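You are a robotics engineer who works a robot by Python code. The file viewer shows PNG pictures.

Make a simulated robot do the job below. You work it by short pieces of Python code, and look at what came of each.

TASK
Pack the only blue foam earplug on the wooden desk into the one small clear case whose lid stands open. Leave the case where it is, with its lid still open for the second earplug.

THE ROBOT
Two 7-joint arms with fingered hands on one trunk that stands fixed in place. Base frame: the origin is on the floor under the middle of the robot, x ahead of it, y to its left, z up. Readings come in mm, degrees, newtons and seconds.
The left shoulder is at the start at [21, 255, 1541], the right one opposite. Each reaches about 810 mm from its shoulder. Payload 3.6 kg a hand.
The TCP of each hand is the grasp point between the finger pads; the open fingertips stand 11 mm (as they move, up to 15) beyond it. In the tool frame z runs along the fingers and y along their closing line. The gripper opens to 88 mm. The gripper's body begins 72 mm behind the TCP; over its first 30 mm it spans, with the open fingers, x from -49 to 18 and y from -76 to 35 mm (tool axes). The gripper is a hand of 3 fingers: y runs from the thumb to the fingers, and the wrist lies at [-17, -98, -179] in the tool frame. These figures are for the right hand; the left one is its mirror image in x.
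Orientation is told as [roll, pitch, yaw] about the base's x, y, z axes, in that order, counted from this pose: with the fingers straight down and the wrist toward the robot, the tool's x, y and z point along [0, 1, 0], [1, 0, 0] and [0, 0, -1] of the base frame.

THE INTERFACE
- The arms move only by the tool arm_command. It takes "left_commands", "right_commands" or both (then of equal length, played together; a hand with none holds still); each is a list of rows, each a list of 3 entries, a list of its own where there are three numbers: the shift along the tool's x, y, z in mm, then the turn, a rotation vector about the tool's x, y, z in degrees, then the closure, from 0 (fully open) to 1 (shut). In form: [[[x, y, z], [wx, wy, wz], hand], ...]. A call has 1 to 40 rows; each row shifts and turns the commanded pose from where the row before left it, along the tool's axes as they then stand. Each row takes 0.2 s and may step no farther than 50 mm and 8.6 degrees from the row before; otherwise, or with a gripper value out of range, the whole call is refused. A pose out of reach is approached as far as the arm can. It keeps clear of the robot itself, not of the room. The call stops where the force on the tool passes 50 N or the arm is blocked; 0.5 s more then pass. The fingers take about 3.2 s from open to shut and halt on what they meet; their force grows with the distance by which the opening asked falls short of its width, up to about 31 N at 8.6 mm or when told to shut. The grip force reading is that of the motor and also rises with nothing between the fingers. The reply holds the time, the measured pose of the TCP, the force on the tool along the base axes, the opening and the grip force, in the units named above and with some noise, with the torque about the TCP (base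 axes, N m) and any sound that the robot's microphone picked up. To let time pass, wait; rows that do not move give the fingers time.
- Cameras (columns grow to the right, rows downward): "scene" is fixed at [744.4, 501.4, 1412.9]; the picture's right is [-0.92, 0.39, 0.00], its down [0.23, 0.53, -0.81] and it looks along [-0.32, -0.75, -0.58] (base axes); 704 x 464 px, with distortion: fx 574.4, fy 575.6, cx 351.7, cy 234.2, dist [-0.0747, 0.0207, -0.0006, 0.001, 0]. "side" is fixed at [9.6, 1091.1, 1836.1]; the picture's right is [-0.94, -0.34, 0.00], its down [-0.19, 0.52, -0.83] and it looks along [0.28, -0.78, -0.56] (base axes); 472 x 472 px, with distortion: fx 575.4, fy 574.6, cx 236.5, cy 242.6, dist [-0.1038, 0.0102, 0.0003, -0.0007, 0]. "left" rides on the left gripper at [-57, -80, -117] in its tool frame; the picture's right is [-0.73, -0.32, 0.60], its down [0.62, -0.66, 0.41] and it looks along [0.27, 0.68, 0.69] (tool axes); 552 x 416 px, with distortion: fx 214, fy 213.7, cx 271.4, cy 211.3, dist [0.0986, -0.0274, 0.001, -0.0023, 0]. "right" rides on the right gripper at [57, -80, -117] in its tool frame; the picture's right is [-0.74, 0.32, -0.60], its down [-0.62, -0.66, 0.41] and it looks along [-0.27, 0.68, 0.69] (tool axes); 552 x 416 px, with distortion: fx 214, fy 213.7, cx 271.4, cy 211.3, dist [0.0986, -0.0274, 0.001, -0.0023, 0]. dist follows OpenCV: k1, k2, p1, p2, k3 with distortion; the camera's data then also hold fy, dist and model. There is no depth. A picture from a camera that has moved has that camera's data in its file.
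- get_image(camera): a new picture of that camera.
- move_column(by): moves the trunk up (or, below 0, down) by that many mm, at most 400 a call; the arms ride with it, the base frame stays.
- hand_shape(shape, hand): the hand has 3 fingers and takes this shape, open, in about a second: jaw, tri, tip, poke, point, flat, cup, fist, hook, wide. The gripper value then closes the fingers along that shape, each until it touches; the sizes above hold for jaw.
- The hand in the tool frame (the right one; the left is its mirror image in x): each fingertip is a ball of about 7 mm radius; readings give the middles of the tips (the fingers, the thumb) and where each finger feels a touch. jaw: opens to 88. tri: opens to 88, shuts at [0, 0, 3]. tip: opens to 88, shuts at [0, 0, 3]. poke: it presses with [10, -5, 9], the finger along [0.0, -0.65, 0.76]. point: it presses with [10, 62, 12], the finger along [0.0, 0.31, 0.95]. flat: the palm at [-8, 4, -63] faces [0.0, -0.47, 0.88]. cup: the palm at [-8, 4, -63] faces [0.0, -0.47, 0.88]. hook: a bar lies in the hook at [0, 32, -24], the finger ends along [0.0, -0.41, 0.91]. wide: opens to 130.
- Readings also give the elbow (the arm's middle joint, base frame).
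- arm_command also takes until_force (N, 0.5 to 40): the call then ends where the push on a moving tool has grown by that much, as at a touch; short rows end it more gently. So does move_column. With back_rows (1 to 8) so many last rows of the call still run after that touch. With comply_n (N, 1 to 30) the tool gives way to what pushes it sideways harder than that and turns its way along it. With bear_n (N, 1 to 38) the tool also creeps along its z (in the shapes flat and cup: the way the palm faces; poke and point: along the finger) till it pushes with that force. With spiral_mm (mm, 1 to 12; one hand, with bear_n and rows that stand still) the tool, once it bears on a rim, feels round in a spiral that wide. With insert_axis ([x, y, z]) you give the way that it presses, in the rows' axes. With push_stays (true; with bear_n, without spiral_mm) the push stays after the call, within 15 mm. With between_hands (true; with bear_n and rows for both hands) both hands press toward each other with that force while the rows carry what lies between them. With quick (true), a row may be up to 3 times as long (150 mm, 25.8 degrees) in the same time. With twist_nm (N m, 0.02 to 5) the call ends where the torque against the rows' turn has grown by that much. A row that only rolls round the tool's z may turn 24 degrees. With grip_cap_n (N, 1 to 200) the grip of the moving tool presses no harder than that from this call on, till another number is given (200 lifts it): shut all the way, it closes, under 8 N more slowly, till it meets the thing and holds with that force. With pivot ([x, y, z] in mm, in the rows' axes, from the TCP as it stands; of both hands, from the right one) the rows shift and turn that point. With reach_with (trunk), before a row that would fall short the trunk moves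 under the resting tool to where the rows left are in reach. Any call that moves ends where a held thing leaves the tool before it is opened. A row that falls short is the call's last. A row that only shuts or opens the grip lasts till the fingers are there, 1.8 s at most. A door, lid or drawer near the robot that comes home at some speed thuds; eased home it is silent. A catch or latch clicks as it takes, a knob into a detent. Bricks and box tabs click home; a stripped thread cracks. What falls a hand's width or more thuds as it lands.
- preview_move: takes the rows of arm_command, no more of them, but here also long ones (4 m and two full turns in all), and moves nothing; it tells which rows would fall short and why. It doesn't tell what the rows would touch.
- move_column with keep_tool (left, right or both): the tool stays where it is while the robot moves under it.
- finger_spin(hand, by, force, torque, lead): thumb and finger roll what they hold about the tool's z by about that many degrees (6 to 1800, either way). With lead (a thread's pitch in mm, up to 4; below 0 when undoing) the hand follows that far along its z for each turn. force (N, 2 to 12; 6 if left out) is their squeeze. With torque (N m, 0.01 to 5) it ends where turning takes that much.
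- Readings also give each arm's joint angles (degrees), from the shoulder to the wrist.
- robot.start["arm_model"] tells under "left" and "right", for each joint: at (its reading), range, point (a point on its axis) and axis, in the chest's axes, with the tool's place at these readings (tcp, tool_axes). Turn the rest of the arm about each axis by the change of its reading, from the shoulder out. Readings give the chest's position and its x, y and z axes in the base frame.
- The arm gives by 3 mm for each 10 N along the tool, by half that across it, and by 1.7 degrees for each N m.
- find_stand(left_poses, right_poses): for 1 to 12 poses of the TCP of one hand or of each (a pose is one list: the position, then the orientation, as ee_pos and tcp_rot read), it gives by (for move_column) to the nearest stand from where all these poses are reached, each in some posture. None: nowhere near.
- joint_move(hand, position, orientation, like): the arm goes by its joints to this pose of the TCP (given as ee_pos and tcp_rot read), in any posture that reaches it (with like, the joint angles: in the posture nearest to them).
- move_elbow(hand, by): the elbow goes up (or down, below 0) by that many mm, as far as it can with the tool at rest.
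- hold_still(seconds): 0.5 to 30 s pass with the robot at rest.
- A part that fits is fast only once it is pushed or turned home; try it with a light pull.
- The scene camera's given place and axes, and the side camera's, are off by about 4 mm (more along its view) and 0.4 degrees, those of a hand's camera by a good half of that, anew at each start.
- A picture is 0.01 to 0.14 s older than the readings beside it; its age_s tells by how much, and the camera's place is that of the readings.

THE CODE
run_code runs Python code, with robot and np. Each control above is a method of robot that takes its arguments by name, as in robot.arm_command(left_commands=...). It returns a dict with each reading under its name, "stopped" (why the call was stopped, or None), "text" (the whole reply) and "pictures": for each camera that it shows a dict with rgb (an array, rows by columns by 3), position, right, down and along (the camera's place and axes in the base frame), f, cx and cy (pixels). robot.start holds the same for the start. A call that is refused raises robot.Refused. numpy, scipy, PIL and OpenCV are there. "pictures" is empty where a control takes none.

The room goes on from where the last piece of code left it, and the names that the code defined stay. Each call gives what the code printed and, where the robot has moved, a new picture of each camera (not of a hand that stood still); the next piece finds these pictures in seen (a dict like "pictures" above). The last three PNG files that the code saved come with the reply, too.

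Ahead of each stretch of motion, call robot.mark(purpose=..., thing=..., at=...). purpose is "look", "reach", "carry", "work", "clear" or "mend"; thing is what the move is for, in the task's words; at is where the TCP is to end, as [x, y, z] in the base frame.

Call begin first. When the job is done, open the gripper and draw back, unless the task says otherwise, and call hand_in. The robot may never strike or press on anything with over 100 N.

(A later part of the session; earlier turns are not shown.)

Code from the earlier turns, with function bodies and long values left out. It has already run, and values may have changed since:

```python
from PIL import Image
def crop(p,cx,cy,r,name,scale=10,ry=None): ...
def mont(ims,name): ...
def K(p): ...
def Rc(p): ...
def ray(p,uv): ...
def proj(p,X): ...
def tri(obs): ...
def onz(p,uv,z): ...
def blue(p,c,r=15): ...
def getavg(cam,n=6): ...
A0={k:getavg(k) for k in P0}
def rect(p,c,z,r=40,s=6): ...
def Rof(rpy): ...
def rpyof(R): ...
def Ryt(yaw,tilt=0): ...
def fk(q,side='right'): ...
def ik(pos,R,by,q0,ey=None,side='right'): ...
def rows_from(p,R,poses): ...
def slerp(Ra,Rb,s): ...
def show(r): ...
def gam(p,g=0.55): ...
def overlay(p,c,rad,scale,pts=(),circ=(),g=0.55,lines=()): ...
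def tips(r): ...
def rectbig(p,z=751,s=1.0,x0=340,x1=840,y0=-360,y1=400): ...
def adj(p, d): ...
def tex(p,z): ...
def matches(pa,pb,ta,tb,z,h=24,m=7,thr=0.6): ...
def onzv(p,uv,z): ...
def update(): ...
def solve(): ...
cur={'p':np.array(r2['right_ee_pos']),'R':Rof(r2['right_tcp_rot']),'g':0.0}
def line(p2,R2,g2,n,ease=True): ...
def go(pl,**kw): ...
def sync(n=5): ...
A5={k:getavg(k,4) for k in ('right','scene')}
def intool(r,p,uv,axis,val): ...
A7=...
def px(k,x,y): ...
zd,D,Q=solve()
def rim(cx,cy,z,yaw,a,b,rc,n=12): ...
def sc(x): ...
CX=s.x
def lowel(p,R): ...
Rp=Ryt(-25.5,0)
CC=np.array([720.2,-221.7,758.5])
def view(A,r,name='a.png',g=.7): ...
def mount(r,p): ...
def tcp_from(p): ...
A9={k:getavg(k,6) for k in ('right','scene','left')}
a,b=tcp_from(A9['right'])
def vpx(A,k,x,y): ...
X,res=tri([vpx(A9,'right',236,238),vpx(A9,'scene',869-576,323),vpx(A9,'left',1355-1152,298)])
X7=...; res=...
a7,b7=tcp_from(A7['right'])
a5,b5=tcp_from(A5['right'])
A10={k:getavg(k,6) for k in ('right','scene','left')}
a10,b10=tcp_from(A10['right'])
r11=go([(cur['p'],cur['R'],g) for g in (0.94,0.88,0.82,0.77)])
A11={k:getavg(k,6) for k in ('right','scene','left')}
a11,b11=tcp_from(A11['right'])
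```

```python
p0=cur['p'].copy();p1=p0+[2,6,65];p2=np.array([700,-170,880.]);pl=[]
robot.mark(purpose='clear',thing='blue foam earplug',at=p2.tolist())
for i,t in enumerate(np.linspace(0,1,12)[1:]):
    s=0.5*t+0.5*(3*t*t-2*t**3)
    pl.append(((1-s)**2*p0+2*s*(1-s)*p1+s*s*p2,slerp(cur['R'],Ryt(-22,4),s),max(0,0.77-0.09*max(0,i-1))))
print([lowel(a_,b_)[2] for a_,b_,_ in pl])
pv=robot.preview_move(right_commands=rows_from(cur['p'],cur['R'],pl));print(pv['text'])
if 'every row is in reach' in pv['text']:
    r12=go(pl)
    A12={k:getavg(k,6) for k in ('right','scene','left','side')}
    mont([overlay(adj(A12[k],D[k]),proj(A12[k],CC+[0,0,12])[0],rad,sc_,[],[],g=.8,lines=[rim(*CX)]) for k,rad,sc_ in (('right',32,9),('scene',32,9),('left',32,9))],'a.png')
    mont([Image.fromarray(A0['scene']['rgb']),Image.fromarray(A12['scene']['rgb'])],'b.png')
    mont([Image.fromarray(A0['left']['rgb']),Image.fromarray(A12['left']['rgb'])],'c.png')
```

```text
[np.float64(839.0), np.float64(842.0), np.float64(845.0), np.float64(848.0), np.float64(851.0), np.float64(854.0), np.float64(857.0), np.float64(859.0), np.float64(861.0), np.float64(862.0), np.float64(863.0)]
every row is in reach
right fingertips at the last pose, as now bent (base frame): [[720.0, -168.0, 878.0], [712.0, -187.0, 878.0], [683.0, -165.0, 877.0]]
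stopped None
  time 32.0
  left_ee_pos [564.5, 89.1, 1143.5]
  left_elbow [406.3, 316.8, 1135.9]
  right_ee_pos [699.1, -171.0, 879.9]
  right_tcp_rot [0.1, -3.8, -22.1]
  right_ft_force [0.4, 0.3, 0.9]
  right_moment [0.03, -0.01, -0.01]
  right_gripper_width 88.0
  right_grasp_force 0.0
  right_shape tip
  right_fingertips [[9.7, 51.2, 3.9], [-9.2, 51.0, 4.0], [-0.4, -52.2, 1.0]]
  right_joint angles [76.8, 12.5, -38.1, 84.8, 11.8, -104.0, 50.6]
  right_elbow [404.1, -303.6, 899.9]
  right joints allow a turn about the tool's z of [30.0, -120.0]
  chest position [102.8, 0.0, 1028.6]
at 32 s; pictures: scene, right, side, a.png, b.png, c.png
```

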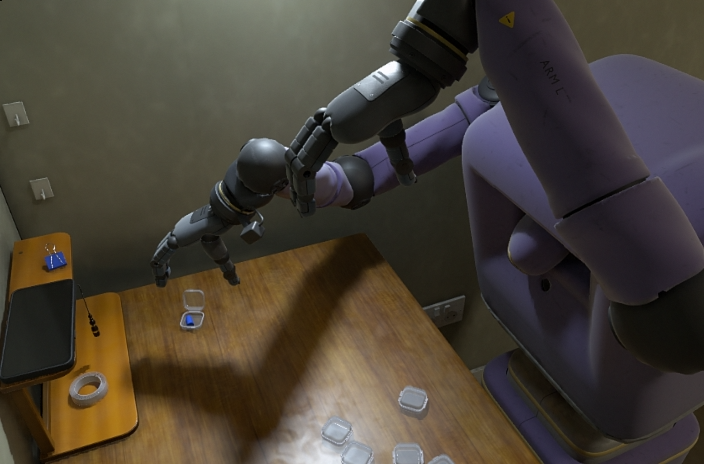

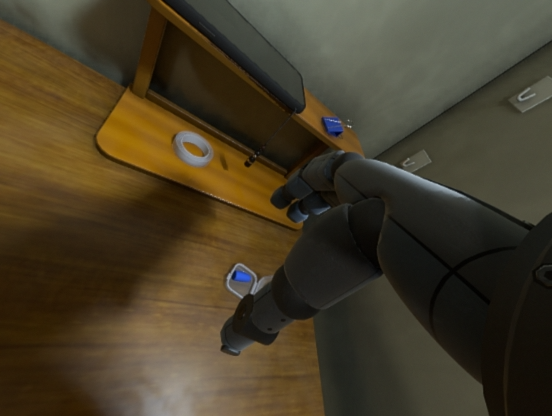

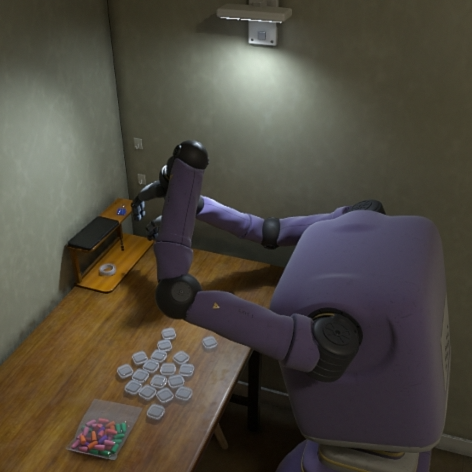

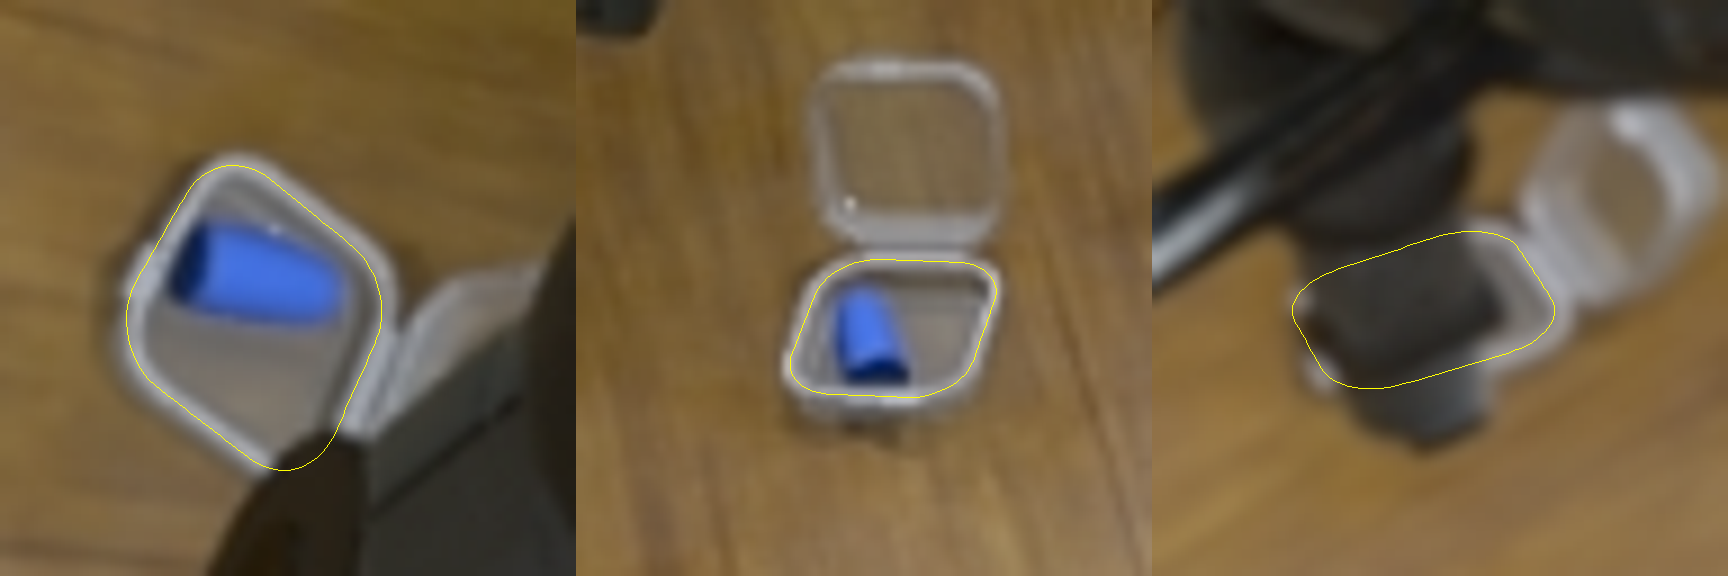

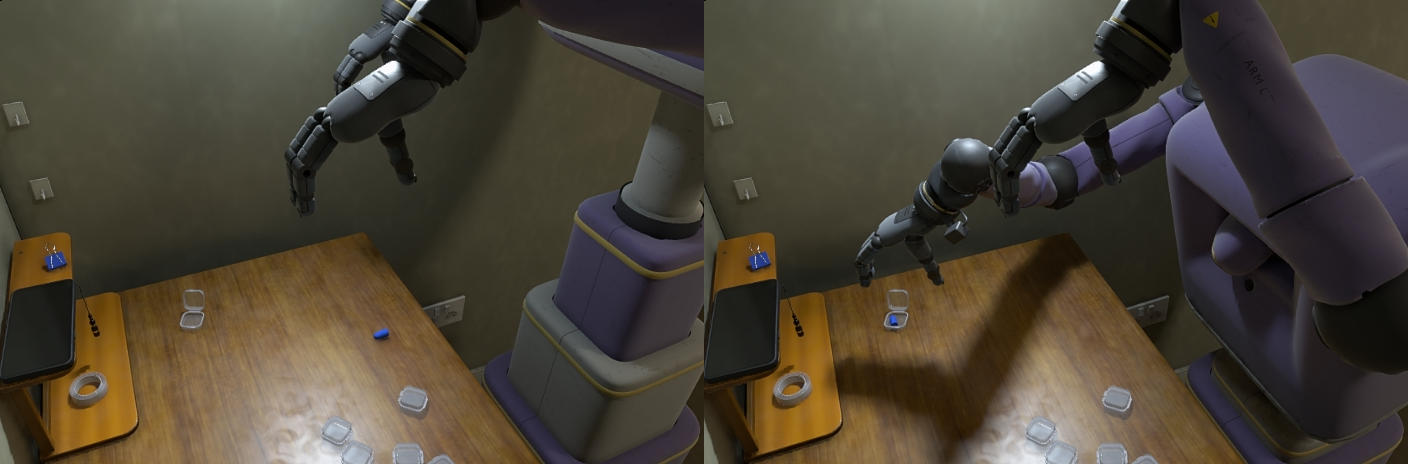

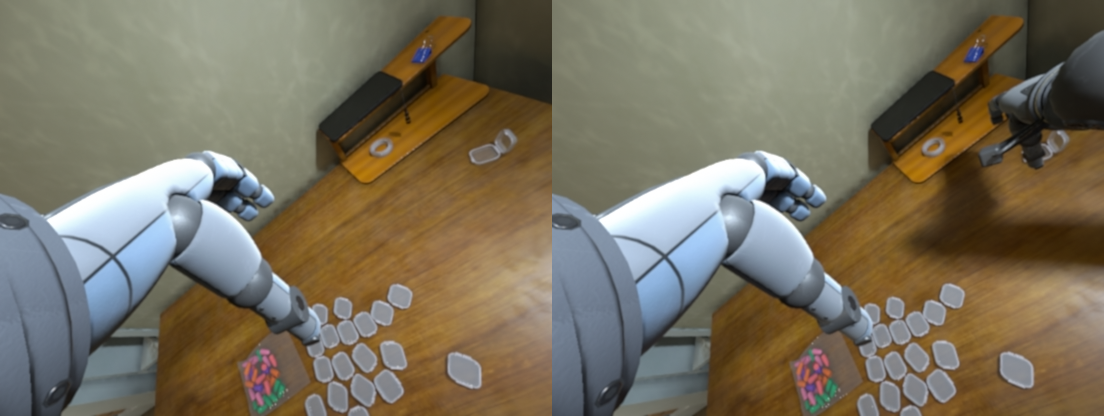

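Request:
hand_in()

```text
Handed in.
```

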